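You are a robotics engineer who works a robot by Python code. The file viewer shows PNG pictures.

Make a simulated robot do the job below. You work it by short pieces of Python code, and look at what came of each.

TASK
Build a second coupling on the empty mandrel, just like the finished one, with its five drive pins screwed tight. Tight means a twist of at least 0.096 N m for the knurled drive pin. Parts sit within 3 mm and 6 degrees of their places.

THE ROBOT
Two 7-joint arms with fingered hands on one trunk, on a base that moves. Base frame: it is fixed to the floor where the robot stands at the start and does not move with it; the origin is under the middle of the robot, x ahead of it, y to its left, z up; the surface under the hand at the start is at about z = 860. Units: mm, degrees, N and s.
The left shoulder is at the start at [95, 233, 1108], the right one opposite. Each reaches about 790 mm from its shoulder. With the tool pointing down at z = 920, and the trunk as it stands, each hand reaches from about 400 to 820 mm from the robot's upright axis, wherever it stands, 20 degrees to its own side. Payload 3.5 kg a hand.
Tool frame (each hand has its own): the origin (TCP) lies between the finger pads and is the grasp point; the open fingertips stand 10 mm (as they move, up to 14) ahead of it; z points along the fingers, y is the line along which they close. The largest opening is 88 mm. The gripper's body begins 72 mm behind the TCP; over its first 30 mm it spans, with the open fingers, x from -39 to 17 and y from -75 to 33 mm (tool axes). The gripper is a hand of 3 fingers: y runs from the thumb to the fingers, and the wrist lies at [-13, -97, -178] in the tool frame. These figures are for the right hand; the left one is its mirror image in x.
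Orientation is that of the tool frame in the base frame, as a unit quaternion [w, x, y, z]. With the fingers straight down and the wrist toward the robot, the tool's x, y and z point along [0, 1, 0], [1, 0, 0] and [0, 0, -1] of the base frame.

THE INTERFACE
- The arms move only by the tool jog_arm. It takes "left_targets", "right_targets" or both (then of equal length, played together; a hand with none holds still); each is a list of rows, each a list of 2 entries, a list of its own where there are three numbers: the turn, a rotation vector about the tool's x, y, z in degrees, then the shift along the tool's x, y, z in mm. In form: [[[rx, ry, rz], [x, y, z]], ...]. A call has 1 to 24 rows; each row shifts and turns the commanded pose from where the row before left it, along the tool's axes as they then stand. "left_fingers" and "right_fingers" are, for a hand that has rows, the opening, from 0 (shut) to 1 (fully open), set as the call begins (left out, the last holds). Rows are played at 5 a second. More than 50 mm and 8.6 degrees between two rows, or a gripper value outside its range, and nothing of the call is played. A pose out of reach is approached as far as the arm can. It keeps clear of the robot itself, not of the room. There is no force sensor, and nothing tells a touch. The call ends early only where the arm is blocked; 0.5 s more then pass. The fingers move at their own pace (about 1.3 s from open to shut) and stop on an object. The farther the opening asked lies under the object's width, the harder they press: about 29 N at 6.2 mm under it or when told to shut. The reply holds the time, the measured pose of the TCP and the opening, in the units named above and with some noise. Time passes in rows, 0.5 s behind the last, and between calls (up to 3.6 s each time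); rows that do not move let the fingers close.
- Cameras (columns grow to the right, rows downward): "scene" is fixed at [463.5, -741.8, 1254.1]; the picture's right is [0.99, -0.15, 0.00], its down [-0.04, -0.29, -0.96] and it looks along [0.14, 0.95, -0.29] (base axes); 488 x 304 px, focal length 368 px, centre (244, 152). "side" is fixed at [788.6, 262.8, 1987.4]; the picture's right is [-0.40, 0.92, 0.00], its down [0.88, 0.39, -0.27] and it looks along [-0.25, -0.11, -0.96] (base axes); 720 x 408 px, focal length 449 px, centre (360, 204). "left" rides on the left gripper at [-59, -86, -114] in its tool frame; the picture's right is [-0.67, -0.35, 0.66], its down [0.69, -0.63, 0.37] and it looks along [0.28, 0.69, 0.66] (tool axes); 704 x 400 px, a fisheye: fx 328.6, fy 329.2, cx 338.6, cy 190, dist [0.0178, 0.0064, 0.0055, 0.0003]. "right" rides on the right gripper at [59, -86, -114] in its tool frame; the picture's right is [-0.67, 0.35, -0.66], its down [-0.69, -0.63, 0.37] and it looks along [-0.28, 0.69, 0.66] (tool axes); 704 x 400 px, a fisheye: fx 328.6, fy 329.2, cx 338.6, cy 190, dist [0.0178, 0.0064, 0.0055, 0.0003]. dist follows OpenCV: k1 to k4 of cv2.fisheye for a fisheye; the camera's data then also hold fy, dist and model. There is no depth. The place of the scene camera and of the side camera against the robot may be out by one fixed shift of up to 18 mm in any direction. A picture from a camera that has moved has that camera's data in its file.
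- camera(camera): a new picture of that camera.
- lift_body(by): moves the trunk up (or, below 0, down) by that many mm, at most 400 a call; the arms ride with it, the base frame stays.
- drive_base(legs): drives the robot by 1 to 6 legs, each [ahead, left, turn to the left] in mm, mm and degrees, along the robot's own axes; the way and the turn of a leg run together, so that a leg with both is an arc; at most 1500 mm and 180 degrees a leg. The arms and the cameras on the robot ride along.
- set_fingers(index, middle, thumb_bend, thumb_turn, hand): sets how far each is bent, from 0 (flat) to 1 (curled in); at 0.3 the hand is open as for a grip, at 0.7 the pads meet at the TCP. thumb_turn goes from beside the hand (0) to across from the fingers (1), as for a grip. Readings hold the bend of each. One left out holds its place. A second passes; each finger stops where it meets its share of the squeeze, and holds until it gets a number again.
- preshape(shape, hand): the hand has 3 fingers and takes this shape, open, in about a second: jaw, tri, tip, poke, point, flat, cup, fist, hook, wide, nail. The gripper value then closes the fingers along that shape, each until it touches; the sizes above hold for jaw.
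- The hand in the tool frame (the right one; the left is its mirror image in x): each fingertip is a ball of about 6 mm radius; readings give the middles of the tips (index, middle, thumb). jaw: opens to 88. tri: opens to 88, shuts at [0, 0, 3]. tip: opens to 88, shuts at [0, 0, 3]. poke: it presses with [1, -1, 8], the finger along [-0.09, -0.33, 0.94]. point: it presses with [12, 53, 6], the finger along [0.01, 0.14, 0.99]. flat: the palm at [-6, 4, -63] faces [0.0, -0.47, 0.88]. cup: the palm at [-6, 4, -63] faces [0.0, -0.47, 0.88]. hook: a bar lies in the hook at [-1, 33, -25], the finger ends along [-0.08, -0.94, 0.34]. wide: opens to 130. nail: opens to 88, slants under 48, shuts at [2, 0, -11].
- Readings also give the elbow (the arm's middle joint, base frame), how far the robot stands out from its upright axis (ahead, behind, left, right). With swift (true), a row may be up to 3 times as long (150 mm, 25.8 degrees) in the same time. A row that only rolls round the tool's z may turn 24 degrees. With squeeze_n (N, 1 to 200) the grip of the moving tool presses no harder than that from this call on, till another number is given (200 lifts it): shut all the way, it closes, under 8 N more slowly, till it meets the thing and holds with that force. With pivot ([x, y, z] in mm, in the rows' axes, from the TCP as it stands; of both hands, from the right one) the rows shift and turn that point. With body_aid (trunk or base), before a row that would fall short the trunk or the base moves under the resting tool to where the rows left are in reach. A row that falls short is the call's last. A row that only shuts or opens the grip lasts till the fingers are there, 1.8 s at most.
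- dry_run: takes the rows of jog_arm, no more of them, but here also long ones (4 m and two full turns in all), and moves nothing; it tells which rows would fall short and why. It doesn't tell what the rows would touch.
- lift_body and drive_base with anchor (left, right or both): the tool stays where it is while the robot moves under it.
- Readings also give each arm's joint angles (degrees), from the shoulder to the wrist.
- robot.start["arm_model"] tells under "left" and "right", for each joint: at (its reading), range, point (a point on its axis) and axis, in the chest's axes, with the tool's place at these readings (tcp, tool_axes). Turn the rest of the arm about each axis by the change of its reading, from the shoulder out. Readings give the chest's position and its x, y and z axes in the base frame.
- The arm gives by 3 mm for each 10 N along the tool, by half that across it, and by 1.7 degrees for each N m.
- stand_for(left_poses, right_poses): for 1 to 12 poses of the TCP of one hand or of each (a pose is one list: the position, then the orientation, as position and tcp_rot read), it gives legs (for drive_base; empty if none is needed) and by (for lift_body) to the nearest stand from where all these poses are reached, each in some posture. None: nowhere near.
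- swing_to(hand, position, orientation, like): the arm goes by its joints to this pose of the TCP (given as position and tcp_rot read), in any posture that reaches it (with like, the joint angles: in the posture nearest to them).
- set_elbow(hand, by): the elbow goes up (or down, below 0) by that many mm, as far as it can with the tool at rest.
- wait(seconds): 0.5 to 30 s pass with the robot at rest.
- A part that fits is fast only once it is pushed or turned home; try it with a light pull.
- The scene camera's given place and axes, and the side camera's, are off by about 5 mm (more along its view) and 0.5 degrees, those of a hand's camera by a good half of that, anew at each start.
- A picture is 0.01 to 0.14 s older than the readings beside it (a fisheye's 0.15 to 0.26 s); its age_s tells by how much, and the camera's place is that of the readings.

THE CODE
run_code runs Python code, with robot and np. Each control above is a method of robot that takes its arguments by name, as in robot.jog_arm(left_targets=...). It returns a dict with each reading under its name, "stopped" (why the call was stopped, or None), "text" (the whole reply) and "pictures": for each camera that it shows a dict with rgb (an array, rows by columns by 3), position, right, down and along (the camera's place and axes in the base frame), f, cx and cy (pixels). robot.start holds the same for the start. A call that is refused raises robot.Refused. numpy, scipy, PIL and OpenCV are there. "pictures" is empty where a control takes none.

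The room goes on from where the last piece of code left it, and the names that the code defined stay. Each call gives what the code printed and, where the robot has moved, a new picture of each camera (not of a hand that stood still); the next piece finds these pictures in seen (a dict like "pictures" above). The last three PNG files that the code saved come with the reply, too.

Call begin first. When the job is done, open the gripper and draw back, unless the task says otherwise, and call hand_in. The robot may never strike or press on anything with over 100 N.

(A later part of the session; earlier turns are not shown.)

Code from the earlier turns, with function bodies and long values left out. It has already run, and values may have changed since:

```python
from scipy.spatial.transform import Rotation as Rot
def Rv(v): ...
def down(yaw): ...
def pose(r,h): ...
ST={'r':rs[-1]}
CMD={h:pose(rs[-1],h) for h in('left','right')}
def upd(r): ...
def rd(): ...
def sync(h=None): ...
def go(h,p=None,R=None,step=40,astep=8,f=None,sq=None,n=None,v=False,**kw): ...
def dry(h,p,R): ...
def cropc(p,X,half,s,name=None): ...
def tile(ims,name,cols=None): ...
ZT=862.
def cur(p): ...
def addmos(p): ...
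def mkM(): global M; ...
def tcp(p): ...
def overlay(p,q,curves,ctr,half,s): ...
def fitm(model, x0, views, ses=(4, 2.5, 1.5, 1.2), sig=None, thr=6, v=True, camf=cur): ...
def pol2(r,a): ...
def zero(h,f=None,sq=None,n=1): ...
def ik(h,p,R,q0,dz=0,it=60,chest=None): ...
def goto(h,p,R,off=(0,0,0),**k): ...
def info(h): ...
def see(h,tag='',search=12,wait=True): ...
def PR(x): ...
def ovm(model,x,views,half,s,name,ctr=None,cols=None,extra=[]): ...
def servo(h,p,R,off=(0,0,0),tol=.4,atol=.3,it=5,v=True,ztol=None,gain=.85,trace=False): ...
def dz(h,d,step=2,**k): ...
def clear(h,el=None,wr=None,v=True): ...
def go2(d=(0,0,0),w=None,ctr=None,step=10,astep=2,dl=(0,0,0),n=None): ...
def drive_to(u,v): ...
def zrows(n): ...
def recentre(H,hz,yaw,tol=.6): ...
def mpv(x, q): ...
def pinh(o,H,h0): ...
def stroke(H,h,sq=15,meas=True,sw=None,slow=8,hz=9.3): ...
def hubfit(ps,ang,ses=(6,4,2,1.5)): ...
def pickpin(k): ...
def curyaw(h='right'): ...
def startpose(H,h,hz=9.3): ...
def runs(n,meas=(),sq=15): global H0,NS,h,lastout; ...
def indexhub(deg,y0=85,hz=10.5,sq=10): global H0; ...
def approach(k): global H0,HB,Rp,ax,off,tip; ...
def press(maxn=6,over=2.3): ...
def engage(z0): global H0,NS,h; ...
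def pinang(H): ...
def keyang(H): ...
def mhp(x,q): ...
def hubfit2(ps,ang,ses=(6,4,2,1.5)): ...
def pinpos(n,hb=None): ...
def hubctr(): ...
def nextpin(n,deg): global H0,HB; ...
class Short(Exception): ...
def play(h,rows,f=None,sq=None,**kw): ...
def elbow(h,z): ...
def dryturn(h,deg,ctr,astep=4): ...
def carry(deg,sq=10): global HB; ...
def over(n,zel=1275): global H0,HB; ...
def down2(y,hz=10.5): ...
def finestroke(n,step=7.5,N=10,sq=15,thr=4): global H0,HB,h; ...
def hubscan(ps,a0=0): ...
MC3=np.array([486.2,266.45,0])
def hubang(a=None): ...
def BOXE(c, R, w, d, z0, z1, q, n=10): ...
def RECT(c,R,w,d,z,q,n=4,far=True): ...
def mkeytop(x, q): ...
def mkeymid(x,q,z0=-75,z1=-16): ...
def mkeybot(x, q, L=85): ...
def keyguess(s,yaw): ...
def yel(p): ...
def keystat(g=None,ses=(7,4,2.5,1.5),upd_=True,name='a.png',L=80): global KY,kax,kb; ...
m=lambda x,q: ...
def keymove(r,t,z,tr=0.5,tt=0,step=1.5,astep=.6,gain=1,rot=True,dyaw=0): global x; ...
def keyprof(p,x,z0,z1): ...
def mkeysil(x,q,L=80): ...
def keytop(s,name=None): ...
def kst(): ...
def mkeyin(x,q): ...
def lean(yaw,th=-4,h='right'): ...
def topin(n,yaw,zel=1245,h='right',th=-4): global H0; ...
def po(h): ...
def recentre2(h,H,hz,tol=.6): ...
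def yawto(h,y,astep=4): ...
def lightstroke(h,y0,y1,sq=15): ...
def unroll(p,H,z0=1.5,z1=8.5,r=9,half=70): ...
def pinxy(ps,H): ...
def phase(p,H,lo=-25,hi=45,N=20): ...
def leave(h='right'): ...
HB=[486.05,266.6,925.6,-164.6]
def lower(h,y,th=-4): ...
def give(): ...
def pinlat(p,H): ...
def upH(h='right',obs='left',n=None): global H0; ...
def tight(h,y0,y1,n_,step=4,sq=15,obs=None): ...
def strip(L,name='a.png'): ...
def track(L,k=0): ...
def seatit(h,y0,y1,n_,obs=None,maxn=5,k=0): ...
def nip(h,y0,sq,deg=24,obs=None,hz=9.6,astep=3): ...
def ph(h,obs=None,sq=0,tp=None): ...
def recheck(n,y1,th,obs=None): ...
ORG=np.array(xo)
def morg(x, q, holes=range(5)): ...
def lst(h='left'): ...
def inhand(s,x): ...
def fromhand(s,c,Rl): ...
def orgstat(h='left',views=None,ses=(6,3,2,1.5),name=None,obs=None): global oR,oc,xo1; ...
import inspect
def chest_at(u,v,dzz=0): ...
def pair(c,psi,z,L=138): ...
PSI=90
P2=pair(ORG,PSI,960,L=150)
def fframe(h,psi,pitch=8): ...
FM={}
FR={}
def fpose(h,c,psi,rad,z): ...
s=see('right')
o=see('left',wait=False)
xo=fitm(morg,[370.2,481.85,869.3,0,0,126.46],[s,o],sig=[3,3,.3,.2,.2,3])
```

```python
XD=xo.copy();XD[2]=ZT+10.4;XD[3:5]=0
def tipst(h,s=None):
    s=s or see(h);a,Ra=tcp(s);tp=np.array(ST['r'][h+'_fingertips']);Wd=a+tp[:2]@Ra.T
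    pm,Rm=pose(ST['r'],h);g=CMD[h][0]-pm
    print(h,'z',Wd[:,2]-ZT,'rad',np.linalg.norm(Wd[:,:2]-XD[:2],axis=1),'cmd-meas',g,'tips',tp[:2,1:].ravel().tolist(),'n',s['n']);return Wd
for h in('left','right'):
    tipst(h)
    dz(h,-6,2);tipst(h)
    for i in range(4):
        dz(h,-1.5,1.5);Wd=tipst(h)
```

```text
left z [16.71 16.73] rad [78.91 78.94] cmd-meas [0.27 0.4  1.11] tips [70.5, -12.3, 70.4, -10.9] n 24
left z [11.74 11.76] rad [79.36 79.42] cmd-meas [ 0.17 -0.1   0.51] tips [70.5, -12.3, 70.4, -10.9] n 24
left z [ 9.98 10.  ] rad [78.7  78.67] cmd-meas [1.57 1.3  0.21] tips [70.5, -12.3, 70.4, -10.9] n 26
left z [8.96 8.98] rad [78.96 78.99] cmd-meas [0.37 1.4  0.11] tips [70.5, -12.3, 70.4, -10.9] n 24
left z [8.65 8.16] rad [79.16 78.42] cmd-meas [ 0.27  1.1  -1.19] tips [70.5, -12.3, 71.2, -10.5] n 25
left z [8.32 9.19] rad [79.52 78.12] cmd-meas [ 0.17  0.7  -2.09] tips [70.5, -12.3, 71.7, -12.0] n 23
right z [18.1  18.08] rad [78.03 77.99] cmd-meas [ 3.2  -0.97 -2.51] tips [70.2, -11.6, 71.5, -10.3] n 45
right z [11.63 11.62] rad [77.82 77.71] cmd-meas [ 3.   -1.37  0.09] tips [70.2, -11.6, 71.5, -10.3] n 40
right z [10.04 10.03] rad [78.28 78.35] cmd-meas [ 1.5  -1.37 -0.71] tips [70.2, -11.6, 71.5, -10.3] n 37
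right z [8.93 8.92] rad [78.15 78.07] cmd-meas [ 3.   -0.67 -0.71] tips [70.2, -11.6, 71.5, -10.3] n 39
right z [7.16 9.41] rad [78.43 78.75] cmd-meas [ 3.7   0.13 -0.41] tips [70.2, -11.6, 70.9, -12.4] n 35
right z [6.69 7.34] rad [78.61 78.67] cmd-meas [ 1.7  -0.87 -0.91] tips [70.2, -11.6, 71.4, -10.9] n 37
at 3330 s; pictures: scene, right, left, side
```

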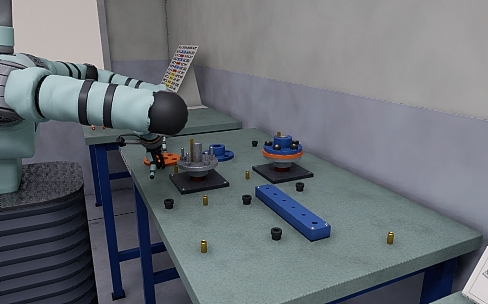

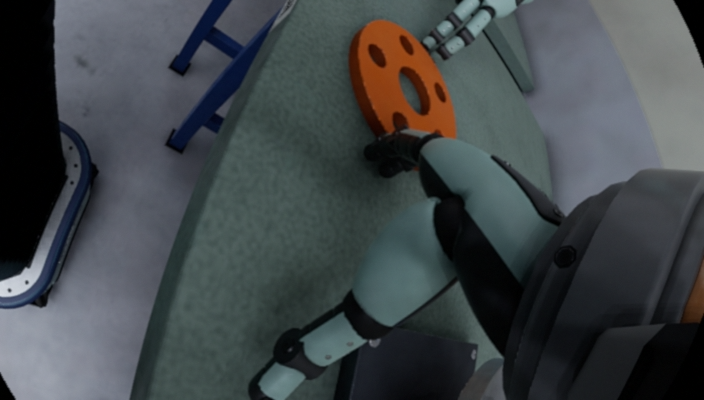

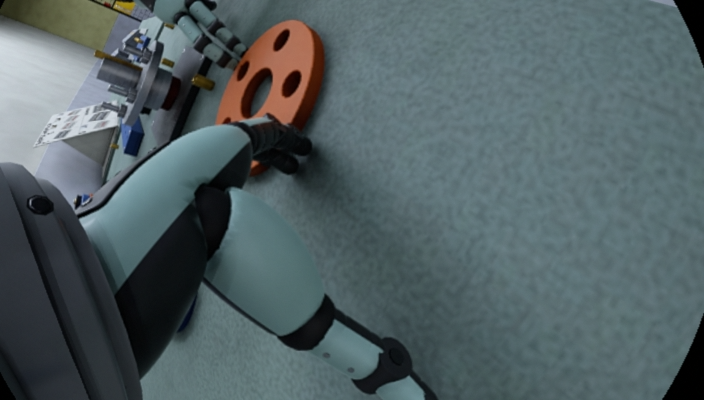

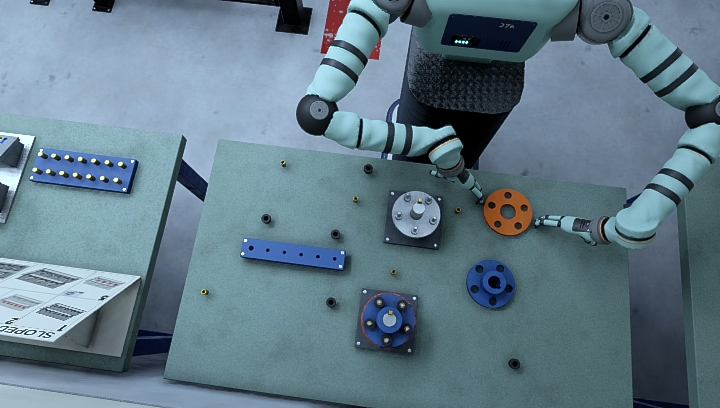

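```python
dz('left',1.5,1.5);dz('right',1.0,1)
def squeeze(d,n=None):
    u=pol2(1,PSI);return go2(d=u*d,dl=-2*u*d,step=1.5,n=n)
squeeze(6)
def zoomtips(name='a.png'):
    s=see('right');o=see('left',wait=False);Wr=tipst('right',s);Wl=tipst('left',o)
    ims=[overlay(p,cur(p),[Wr,Wl],W_.mean(0),36,6) for p,W_ in((s,Wr),(o,Wr),(o,Wl),(s,Wl))];tile(ims,name,4);return s,o
s,o=zoomtips()
```

```text
right z [6.82 7.48] rad [71.34 71.58] cmd-meas [ 2.7  -2.07 -0.71] tips [70.2, -11.6, 71.4, -10.9] n 39
left z [8.89 8.18] rad [73.98 72.06] cmd-meas [ 0.07 -0.6   0.11] tips [70.5, -12.3, 72.5, -10.6] n 27
at 3334 s; pictures: scene, right, left, side, a.png
```

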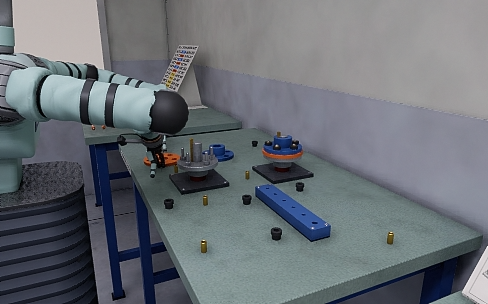

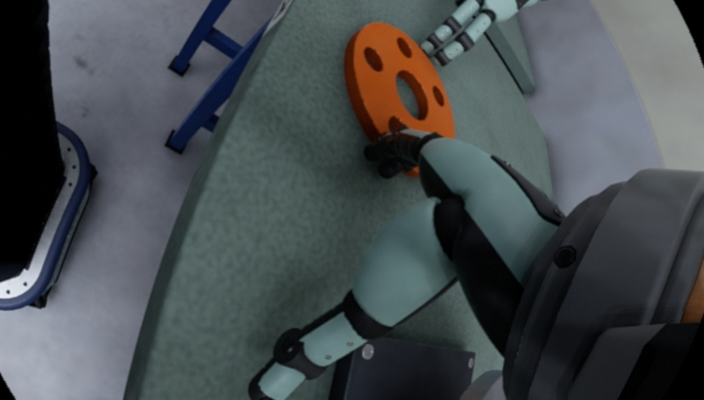

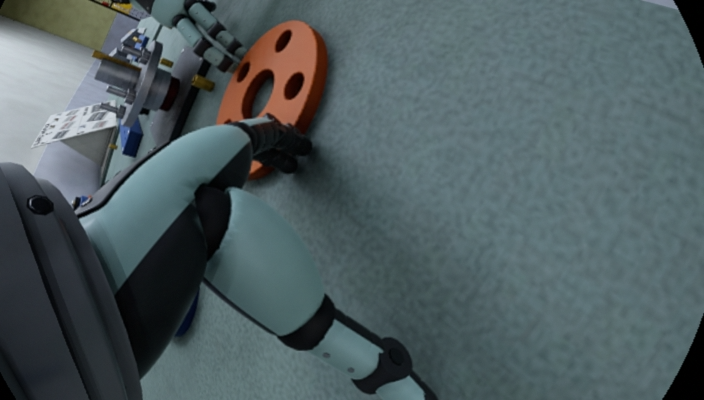

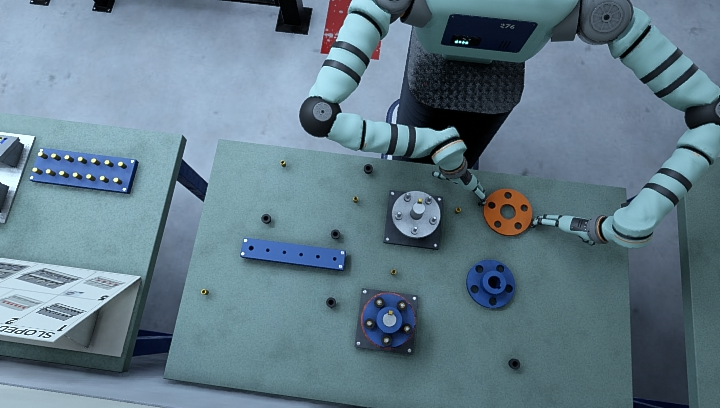

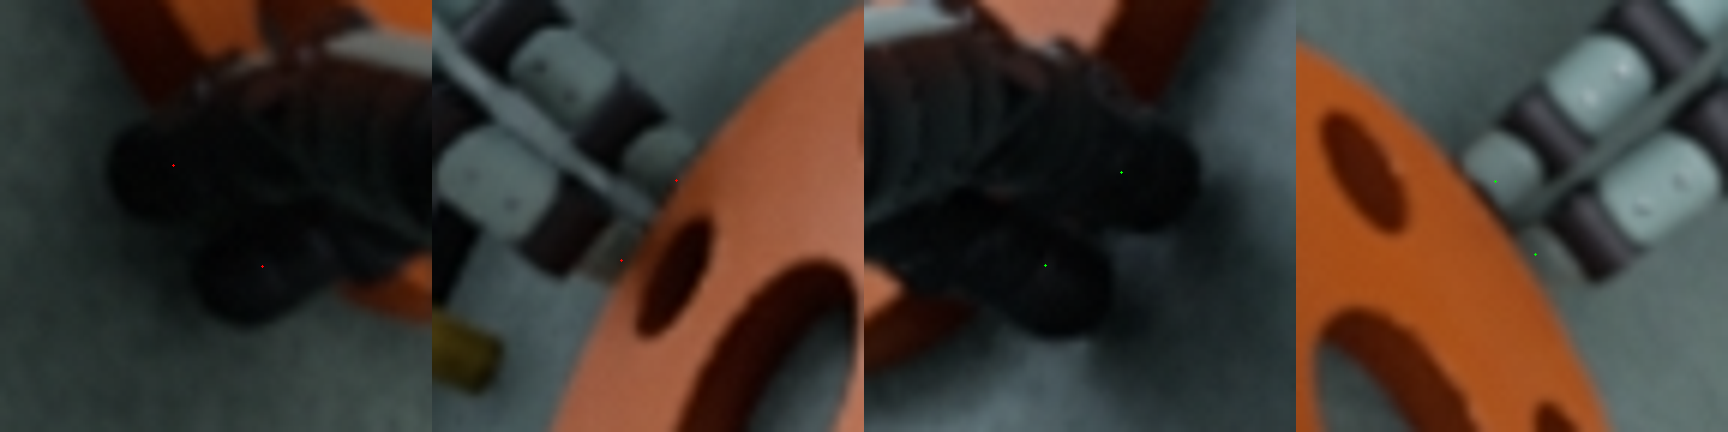

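```python
for i in range(4):
    squeeze(2);tipst('right');tipst('left',see('left',wait=False));print()
s,o=zoomtips()
x1=fitm(morg,XD,[s,o],sig=[3,3,3,3,3,3])
```

```text
right z [6.73 7.39] rad [69.14 69.48] cmd-meas [ 1.4  -2.07 -0.41] tips [70.2, -11.6, 71.4, -10.9] n 41
left z [8.2  8.38] rad [71.65 70.68] cmd-meas [ 0.57  1.   -0.49] tips [70.5, -12.3, 71.6, -11.2] n 27

right z [6.46 7.23] rad [67.69 68.06] cmd-meas [ 1.7  -1.77 -0.61] tips [70.2, -11.6, 71.1, -11.0] n 37
left z [9.05 8.82] rad [68.61 68.64] cmd-meas [ 0.07  0.4  -0.09] tips [70.5, -12.3, 70.5, -10.7] n 24

right z [8.18 7.27] rad [65.61 68.4 ] cmd-meas [ 1.4  -0.07 -1.41] tips [70.3, -12.1, 69.0, -9.6] n 38
left z [8.59 8.72] rad [67.89 67.39] cmd-meas [ 0.57  0.4  -1.59] tips [70.2, -11.4, 70.8, -10.2] n 24

right z [7.61 8.25] rad [66.14 67.28] cmd-meas [2.5  1.93 0.09] tips [70.3, -12.1, 70.5, -11.3] n 38
left z [8.98 9.03] rad [67.37 68.63] cmd-meas [ 0.97 -1.3  -2.69] tips [70.2, -11.4, 68.9, -9.9] n 23

right z [7.63 8.27] rad [66.2  67.43] cmd-meas [ 2.4   1.83 -0.11] tips [70.3, -12.1, 70.5, -11.3] n 40
left z [8.74 9.38] rad [67.87 68.11] cmd-meas [ 1.27 -1.6  -2.19] tips [70.2, -11.4, 69.9, -10.6] n 24
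fit [370.33 481.81 869.22   0.02  -0.06 126.44] n 186 med 0.12 sd [0.05 0.06 0.04 0.05 0.07 0.1 ]
at 3341 s; pictures: scene, right, left, side, a.png
```

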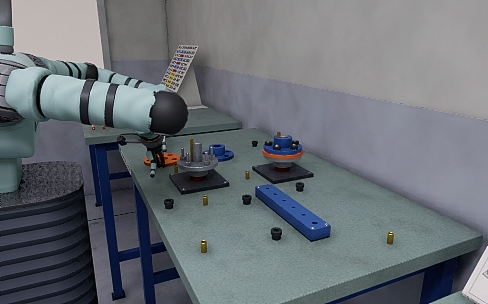

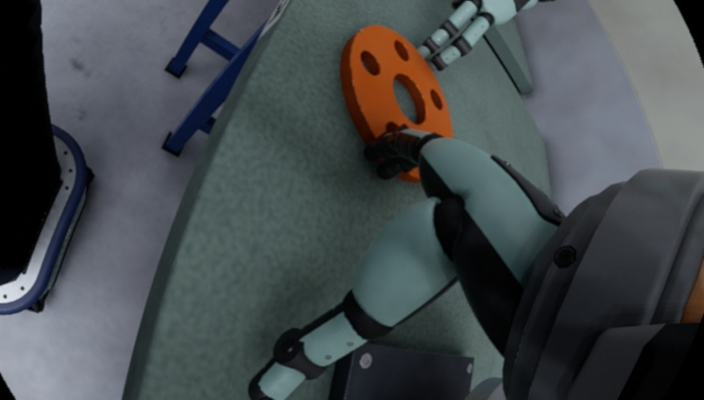

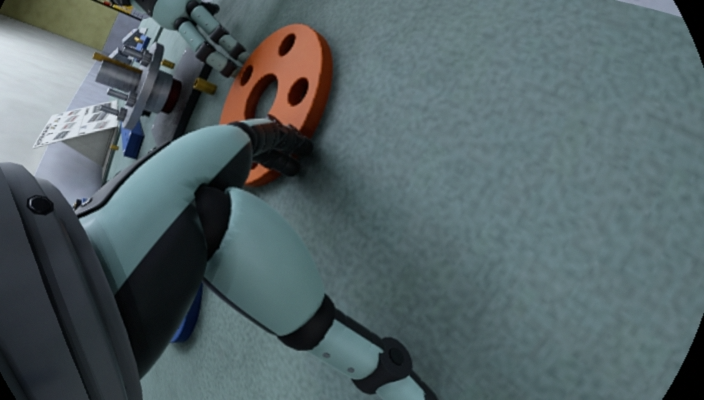

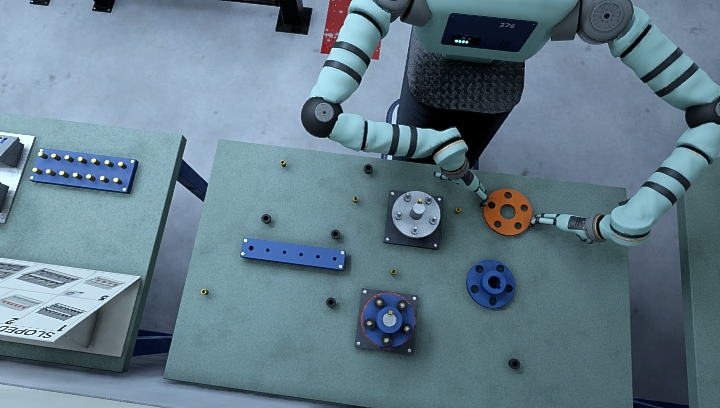

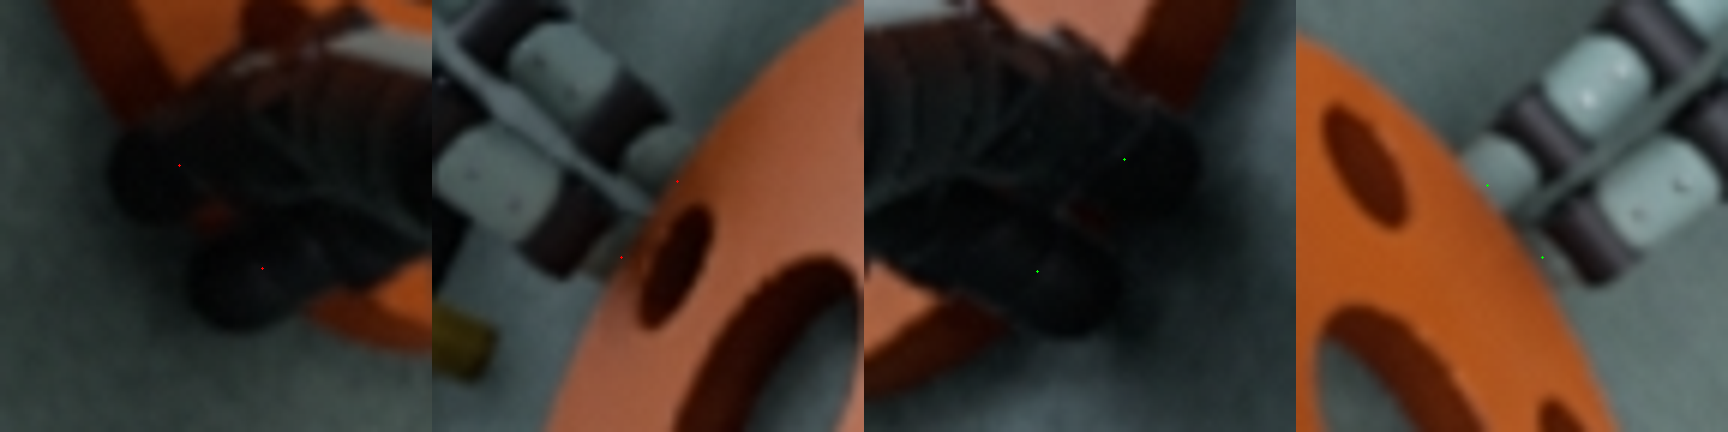

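```python
XO=x1.copy()
def dstat(guess=None,name=None,ses=(4,2.5,1.5,1.2)):
    global XO
    s=see('right');o=see('left',wait=False)
    XO=fitm(morg,XO if guess is None else guess,[s,o],ses=ses,sig=[3,3,3,3,3,3],v=False);R=PR(XO);out=[]
    for h,p in(('right',s),('left',o)):
        a,Ra=tcp(p);d=R.T@(a+Ra@FM[h]-XO[:3]);out.append(np.r_[np.hypot(*d[:2]),np.degrees(np.arctan2(d[1],d[0]))%360,d[2]])
    print('t',ST['r']['clock'],'disc',XO,'R',out[0],'L',out[1],'n',s['n'],o['n'])
    if name:ovm(morg,XO,[s,o],110,4,name)
    return s,o
dstat()
go2(d=[0,0,3],step=1);dstat(XO+[0,0,2,0,0,0])
go2(d=[0,0,3],step=1);dstat(XO+[0,0,2,0,0,0])
for i in range(3):upd(robot.wait(seconds=6));dstat(name='a.png')
```

```text
t 3341.2 disc [370.31 481.77 869.21   0.02  -0.03 126.39] R [ 65.79 270.76  -2.96] L [67.43 89.61 -0.85] n 38 23
t 3342.6 disc [369.99 481.35 869.34   0.05  -0.03 126.37] R [ 66.08 270.62  -2.99] L [68.11 89.01 -0.79] n 33 23
t 3344.2 disc [369.7  483.03 870.63  -1.24  -0.48 126.55] R [ 66.55 270.76  -3.1 ] L [67.31 88.85  1.33] n 39 24
t 3350.7 disc [369.47 482.12 870.24  -0.76  -0.45 126.25] R [ 65.78 271.06  -2.27] L [68.53 88.75  0.96] n 38 24
t 3357.2 disc [369.41 482.87 870.08  -0.8   -0.13 126.09] R [ 66.79 271.16  -2.2 ] L [67.75 88.6   1.62] n 39 25
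t 3363.7 disc [369.61 482.81 870.52  -0.77  -0.88 125.64] R [ 66.43 270.9   -2.57] L [68.09 88.17  0.95] n 37 25
at 3364 s; pictures: scene, right, left, side, a.png
```

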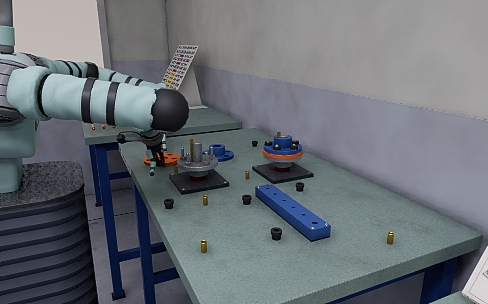

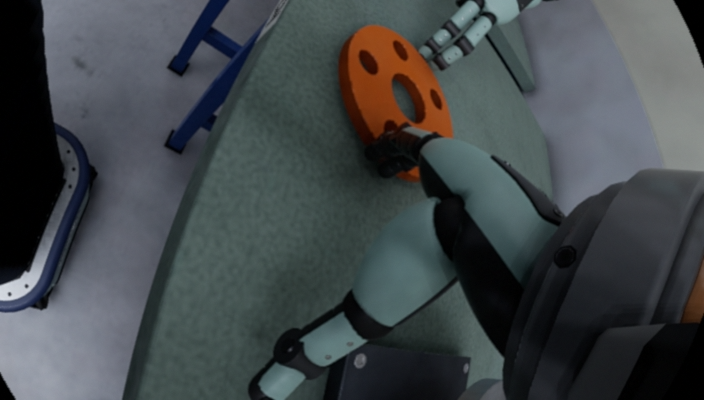

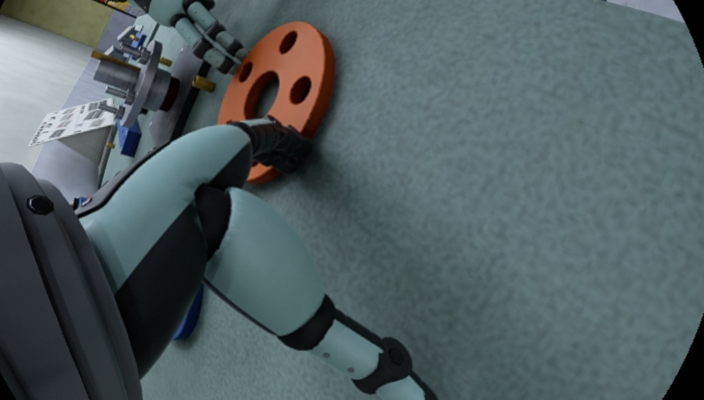

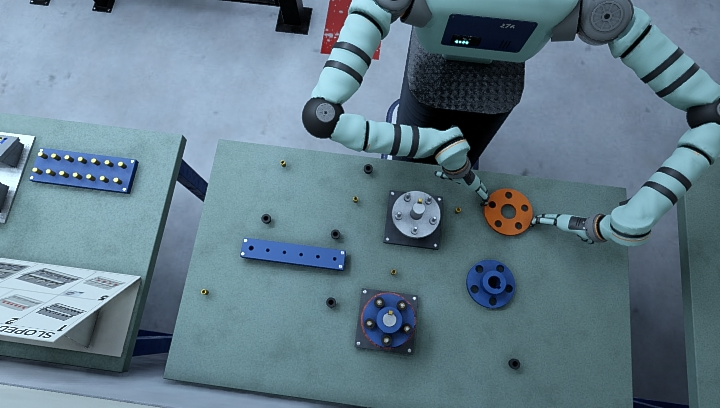

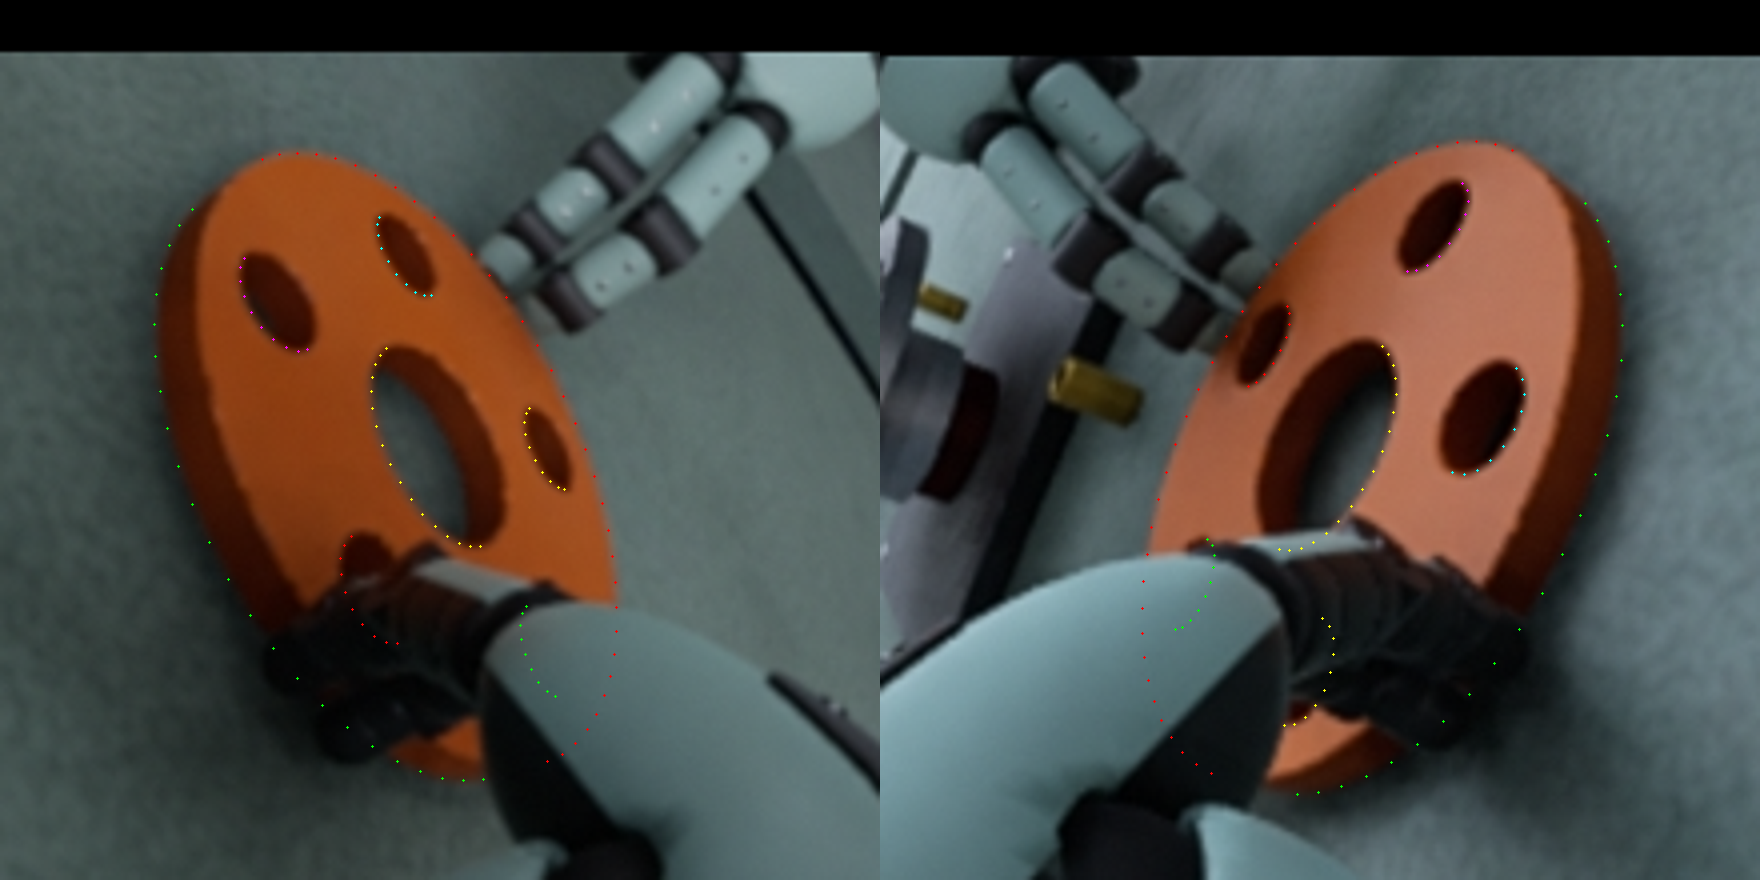

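```python
go2(d=[0,0,-3],step=1);squeeze(-12);go2(d=[0,0,25],step=4)
for h in('left','right'):
    for i in range(2):r=upd(robot.set_fingers(hand=h,index=.14,middle=.14,thumb_bend=0.0,thumb_turn=1.0))
rd();sync()
for h in('left','right'):info(h);FM[h],FR[h]=fframe(h,0,3);print(FM[h],Rot.from_matrix(FR[h]).as_rotvec(degrees=True))
s=see('right');o=see('left',wait=False)
XD=fitm(morg,XD,[s,o],sig=[3,3,.3,.2,.2,3])
tile([cropc(s,(440,40),60,7),cropc(o,(215,45),60,7)],'a.png')
```

```text
left w 117.8 tips [[-6.7, 68.8, -9.0], [8.8, 72.7, -2.5], [-2.0, -64.9, -6.4]] q [66.1, 72.8, -67.7, 92.5, 137.5, -77.9, -62.0] elbow [90.7, 750.4, 1144.8]
[ 1.05 70.75 -5.75] [  5.37  22.97 -12.33]
right w 118.6 tips [[6.5, 67.5, -7.6], [-8.8, 72.3, -3.1], [1.7, -65.6, -6.2]] q [84.2, 43.5, -83.5, 119.7, 76.8, -66.0, 49.5] elbow [422.3, -8.7, 1146.3]
[-1.15 69.9  -5.35] [  5.35 -16.71  16.21]
fit [368.04 481.57 869.32  -0.    -0.03 125.02] n 201 med 0.13 sd [0.04 0.06 0.04 0.06 0.08 0.09]
at 3378 s; pictures: scene, right, left, side, a.png
```

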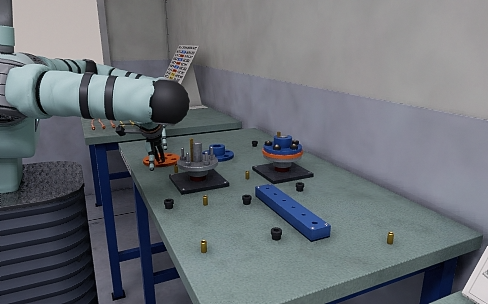

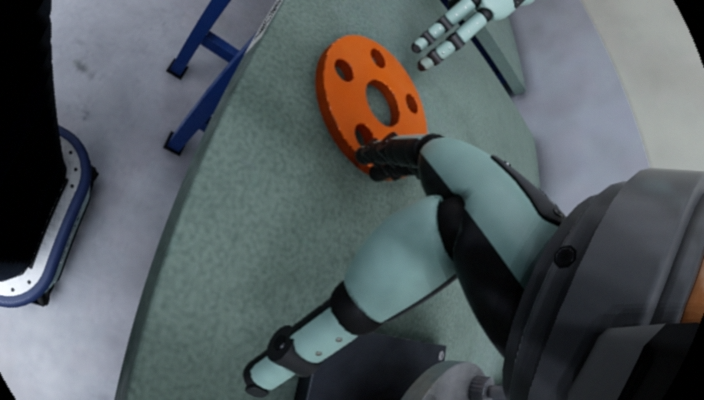

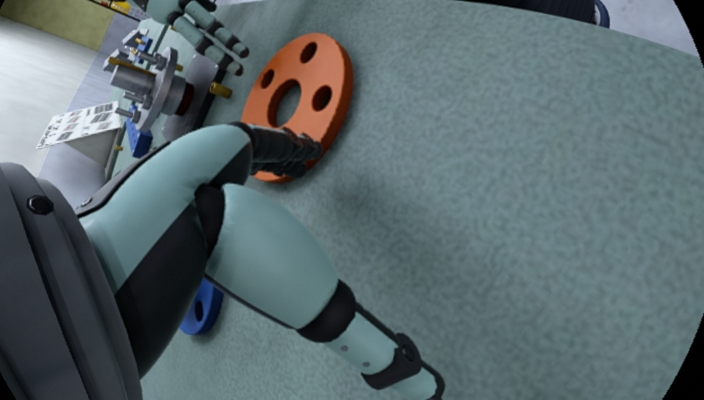

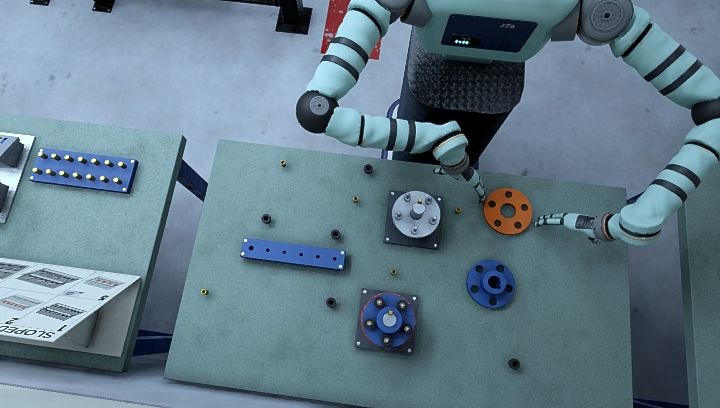

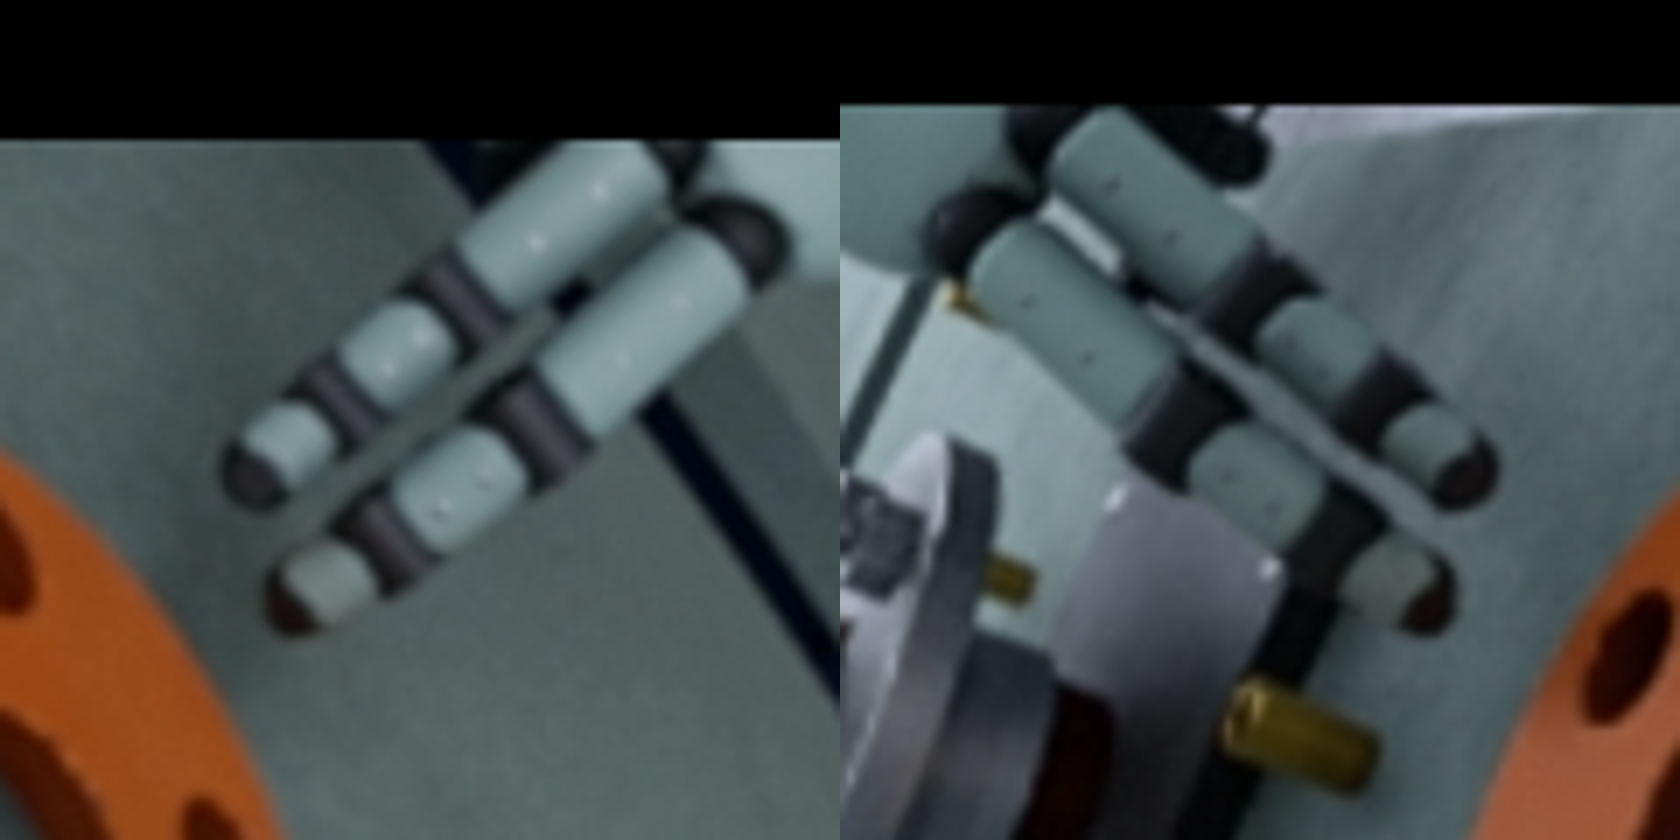

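```python
def fframe2(h,pitch):
    m=np.array([1 if h=='right' else -1,1,1]);tp=np.array([[6.6,68.1,-8.3],[-8.8,72.5,-2.8]])*m;fm=tp.mean(0)
    ex=tp[0]-tp[1];ex*=np.sign(ex[0]);ex/=np.linalg.norm(ex)
    th=np.array([1.8,-65.2,-6.3])*m;ey=fm-th;ey-=ex*(ex@ey);ey/=np.linalg.norm(ey)
    return fm,Rv([pitch,0,0])@np.c_[ex,ey,np.cross(ex,ey)].T
for h in('left','right'):FM[h],FR[h]=fframe2(h,6.5);print(FM[h],Rot.from_matrix(FR[h]).as_rotvec(degrees=True))
print('needed turn',(pinpos(4)[0],),(HB[3]+36-XD[5])%72)
for psi in(90,100):
  for h in('right','left'):
    q=ST['r'][h+'_joint angles'];o=[]
    for c,ps,z in[(XD,psi,867),(XD,psi,930),((XD[:2]+MC3[:2])/2,psi+17,1010),(MC3,psi+35,1010),(MC3,psi+35,930),(MC3,psi-37,1010),(MC3,psi-37,930)]:
        p,R=fpose(h,c,ps,68,z);q,mg,el=ik(h,p-R@FM[h],R,q);o.append((int(mg),int(q[5]),int(el[2])))
    print(psi,h,o)
```

```text
[ 1.1  70.3  -5.55] [  9.1   20.39 -13.77]
[-1.1  70.3  -5.55] [  9.1  -20.39  13.77]
needed turn (np.float64(458.8709510240355),) 34.77700253162638
90 right [(21, -92, 1097), (17, -97, 1137), (16, -71, 1182), (39, -75, 1156), (41, -70, 1102), (-1, -117, 1215), (-1, -115, 1157)]
90 left [(32, -46, 1135), (29, -56, 1154), (15, -75, 1159), (19, -97, 1173), (20, -94, 1112), (38, -103, 1123), (42, -97, 1078)]
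100 right [(23, -78, 1098), (19, -85, 1131), (24, -65, 1184), (33, -86, 1134), (43, -84, 1074), (-1, -115, 1158), (0, -115, 1078)]
100 left [(23, -38, 1155), (20, -47, 1179), (8, -84, 1155), (18, -105, 1198), (19, -102, 1140), (40, -89, 1129), (49, -85, 1075)]
at 3378 s; pictures: none, as the robot has not moved
```

```python
PSI=90
for h in('left','right'):
    p,R=fpose(h,XD,PSI,78,ZT+32);s=see(h);a,Ra=tcp(s);off=CMD[h][0]-a
    goto(h,p+off,R,FM[h],step=4,astep=2)
    servo(h,p,R,FM[h],tol=.8,ztol=1,it=3)
    addmos_args=None
for h in('left','right'):
    p,R=fpose(h,XD,PSI,77,ZT+12);dz(h,-19,3)
    servo(h,p,R,FM[h],tol=.7,ztol=.7,it=2);info(h);clear(h)
    for i in range(3):
        dz(h,-1.3,1.5);Wd=tipst(h)
s,o=zoomtips()
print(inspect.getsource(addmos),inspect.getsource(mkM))
```

```text
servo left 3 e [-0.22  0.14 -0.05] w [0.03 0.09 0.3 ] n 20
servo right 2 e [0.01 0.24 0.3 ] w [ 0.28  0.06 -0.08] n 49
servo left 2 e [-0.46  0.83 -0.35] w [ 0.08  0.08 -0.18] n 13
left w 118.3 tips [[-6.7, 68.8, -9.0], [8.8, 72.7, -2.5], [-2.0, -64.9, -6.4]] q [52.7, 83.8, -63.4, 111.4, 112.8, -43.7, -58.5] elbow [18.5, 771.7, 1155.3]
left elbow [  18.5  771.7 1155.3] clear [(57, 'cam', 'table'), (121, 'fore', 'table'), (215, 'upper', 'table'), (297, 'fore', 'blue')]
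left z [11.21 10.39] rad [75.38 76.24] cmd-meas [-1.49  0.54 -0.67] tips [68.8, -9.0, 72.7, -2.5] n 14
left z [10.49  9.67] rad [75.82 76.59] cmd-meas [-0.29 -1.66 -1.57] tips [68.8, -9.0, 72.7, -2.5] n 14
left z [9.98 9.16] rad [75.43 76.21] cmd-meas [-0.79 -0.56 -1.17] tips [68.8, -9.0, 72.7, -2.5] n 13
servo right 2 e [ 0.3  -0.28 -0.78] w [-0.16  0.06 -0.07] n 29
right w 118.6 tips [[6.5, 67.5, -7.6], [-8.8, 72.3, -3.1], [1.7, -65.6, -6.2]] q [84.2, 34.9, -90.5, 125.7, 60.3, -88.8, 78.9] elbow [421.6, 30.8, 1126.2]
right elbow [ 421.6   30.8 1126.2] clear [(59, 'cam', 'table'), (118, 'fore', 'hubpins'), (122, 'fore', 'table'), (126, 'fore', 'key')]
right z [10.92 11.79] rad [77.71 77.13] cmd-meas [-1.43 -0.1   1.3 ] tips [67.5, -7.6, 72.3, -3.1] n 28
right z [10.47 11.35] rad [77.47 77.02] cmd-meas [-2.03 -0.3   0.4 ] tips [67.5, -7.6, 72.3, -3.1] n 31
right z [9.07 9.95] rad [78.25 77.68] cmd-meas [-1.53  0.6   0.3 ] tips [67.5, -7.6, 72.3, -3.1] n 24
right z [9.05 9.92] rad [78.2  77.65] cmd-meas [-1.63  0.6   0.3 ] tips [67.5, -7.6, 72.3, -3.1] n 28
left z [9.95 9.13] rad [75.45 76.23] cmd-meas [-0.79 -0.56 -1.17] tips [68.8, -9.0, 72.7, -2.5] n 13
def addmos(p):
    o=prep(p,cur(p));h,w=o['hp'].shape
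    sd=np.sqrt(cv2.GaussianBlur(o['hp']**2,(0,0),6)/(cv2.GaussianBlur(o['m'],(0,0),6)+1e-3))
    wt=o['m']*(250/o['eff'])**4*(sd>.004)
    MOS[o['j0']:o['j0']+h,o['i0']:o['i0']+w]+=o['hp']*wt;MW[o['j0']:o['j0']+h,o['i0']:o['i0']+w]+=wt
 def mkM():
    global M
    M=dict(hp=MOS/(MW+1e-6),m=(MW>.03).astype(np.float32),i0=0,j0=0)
at 3406 s; pictures: scene, right, left, side, a.png
```

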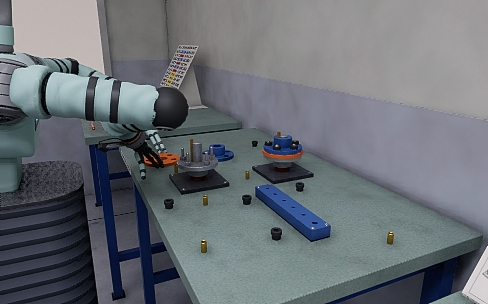

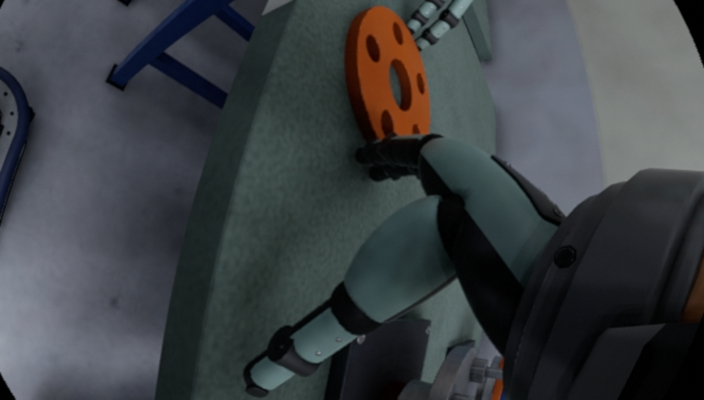

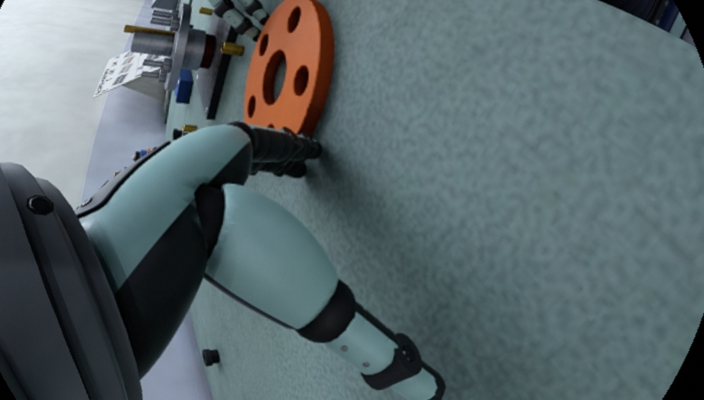

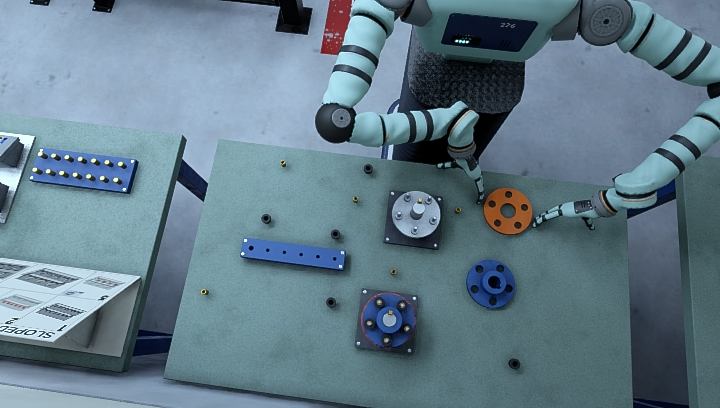

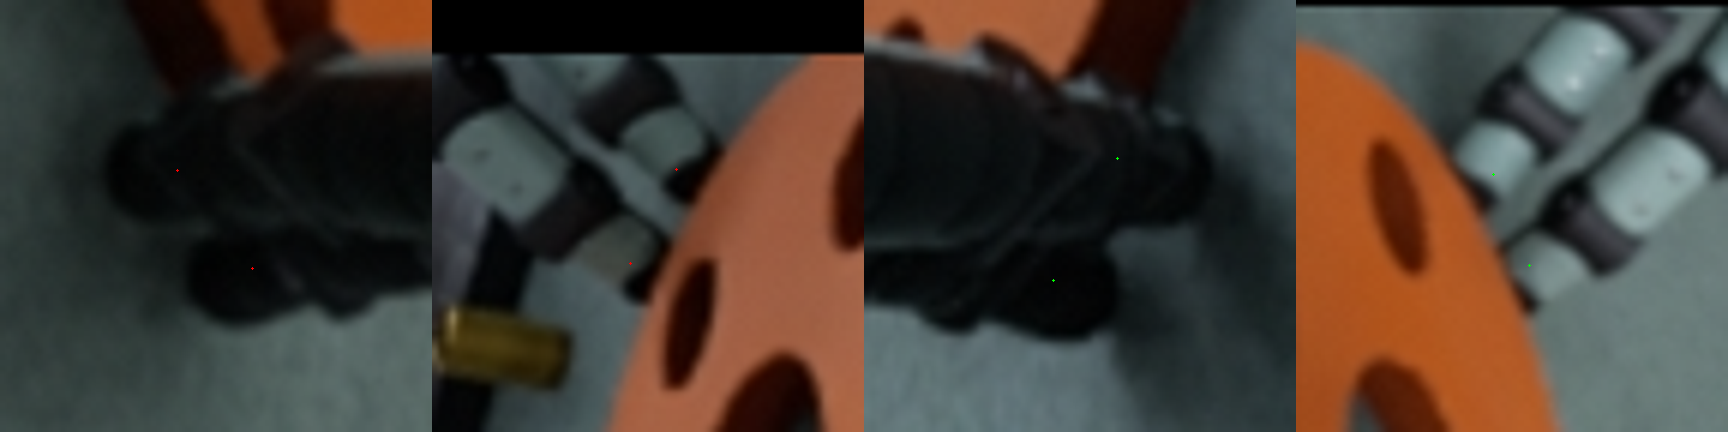

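```python
go2(d=[0,0,-1.3],step=1.5)
go2(d=pol2(1,PSI)*7.5,dl=-pol2(1,PSI)*(7.5+6),step=1.5)
REL={}
def rel(h,s,x0,sig=[1.5,1.5,1.5,1.5,1.5,2],ses=(4,2.5,1.5,1.2)):
    x=fitm(morg,x0,[s],ses=ses,sig=sig,v=False);a,Ra=tcp(s);d=PR(x).T@(a+Ra@FM[h]-x[:3]);REL[h]=inhand(s,x)
    return x,np.r_[np.hypot(*d[:2]),np.degrees(np.arctan2(d[1],d[0]))%360,d[2]]
def dstat2(name=None,first=False):
    global XO
    s=see('right');o=see('left',wait=False);out=[];xs=[]
    for h,p in(('right',s),('left',o)):
        x,d=rel(h,p,XD if first else fromhand(p,*REL[h]));out.append(d);xs.append(x)
    XO=fitm(morg,xs[0],[s,o],ses=(3,2,1.5),sig=[3]*6,v=False)
    print('t',ST['r']['clock'],'disc',XO,'R',out[0],'L',out[1],'n',s['n'],o['n'])
    if name:tile([overlay(p,cur(p),[c[0][c[3]] for c in morg(x,cur(p))],x[:3],110,4) for p,x in zip((s,o),xs)],name)
    return s,o
s,o=dstat2(first=True);tipst('right',s);tipst('left',o)
for i in range(3):
    squeeze(1.5);s,o=dstat2(first=True);tipst('right',s);tipst('left',o)
s,o=zoomtips()
```

```text
t 3409.9 disc [368.01 481.5  869.28  -0.01   0.   124.98] R [ 70.46 269.12  -2.37] L [71.46 89.67 -2.7 ] n 24 14
right z [6.93 7.81] rad [70.91 70.18] cmd-meas [-0.03  0.7   1.1 ] tips [67.5, -7.6, 72.3, -3.1] n 24
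left z [6.92 7.01] rad [69.81 71.18] cmd-meas [-1.29 -0.86 -0.47] tips [69.1, -8.8, 72.7, -2.5] n 14
t 3411.3 disc [368.9  483.27 869.09  -0.    -0.17 123.59] R [ 70.72 267.86  -2.91] L [68.04 91.96 -2.07] n 23 12
right z [8.43 6.98] rad [64.62 68.76] cmd-meas [ 1.37 -0.4   2.8 ] tips [72.1, -11.2, 72.3, -3.1] n 23
left z [7.42 7.94] rad [70.24 70.82] cmd-meas [ 0.31 -1.26 -0.57] tips [67.6, -8.0, 71.8, -2.6] n 12
t 3413.0 disc [372.21 485.49 869.7   -0.42  -0.05 121.26] R [ 69.41 266.87  -3.08] L [64.72 92.86 -0.77] n 24 11
right z [9.1  6.78] rad [62.03 67.26] cmd-meas [-0.53 -0.1   1.4 ] tips [73.0, -12.4, 72.3, -3.1] n 24
left z [7.97 7.65] rad [73.08 72.84] cmd-meas [-0.79 -1.66 -4.17] tips [64.0, -5.4, 68.6, -0.6] n 11
t 3414.6 disc [370.42 484.66 870.3    0.33  -1.5  126.17] R [ 69.42 266.77  -1.64] L [77.49 93.57  4.99] n 24 12
right z [9.35 7.71] rad [64.07 66.23] cmd-meas [-0.03  1.2   1.5 ] tips [70.1, -11.0, 72.4, -3.7] n 24
left z [7.51 8.55] rad [67.7  69.48] cmd-meas [-1.09 -3.26 -2.37] tips [68.2, -8.7, 71.1, -3.0] n 12
right z [7.72 7.5 ] rad [64.47 67.68] cmd-meas [0.27 1.2  1.5 ] tips [70.0, -9.3, 70.8, -3.4] n 24
left z [9.57 9.63] rad [65.69 66.66] cmd-meas [ 0.61 -4.06 -0.97] tips [70.6, -9.6, 73.6, -4.9] n 11
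at 3416 s; pictures: scene, right, left, side, a.png
```

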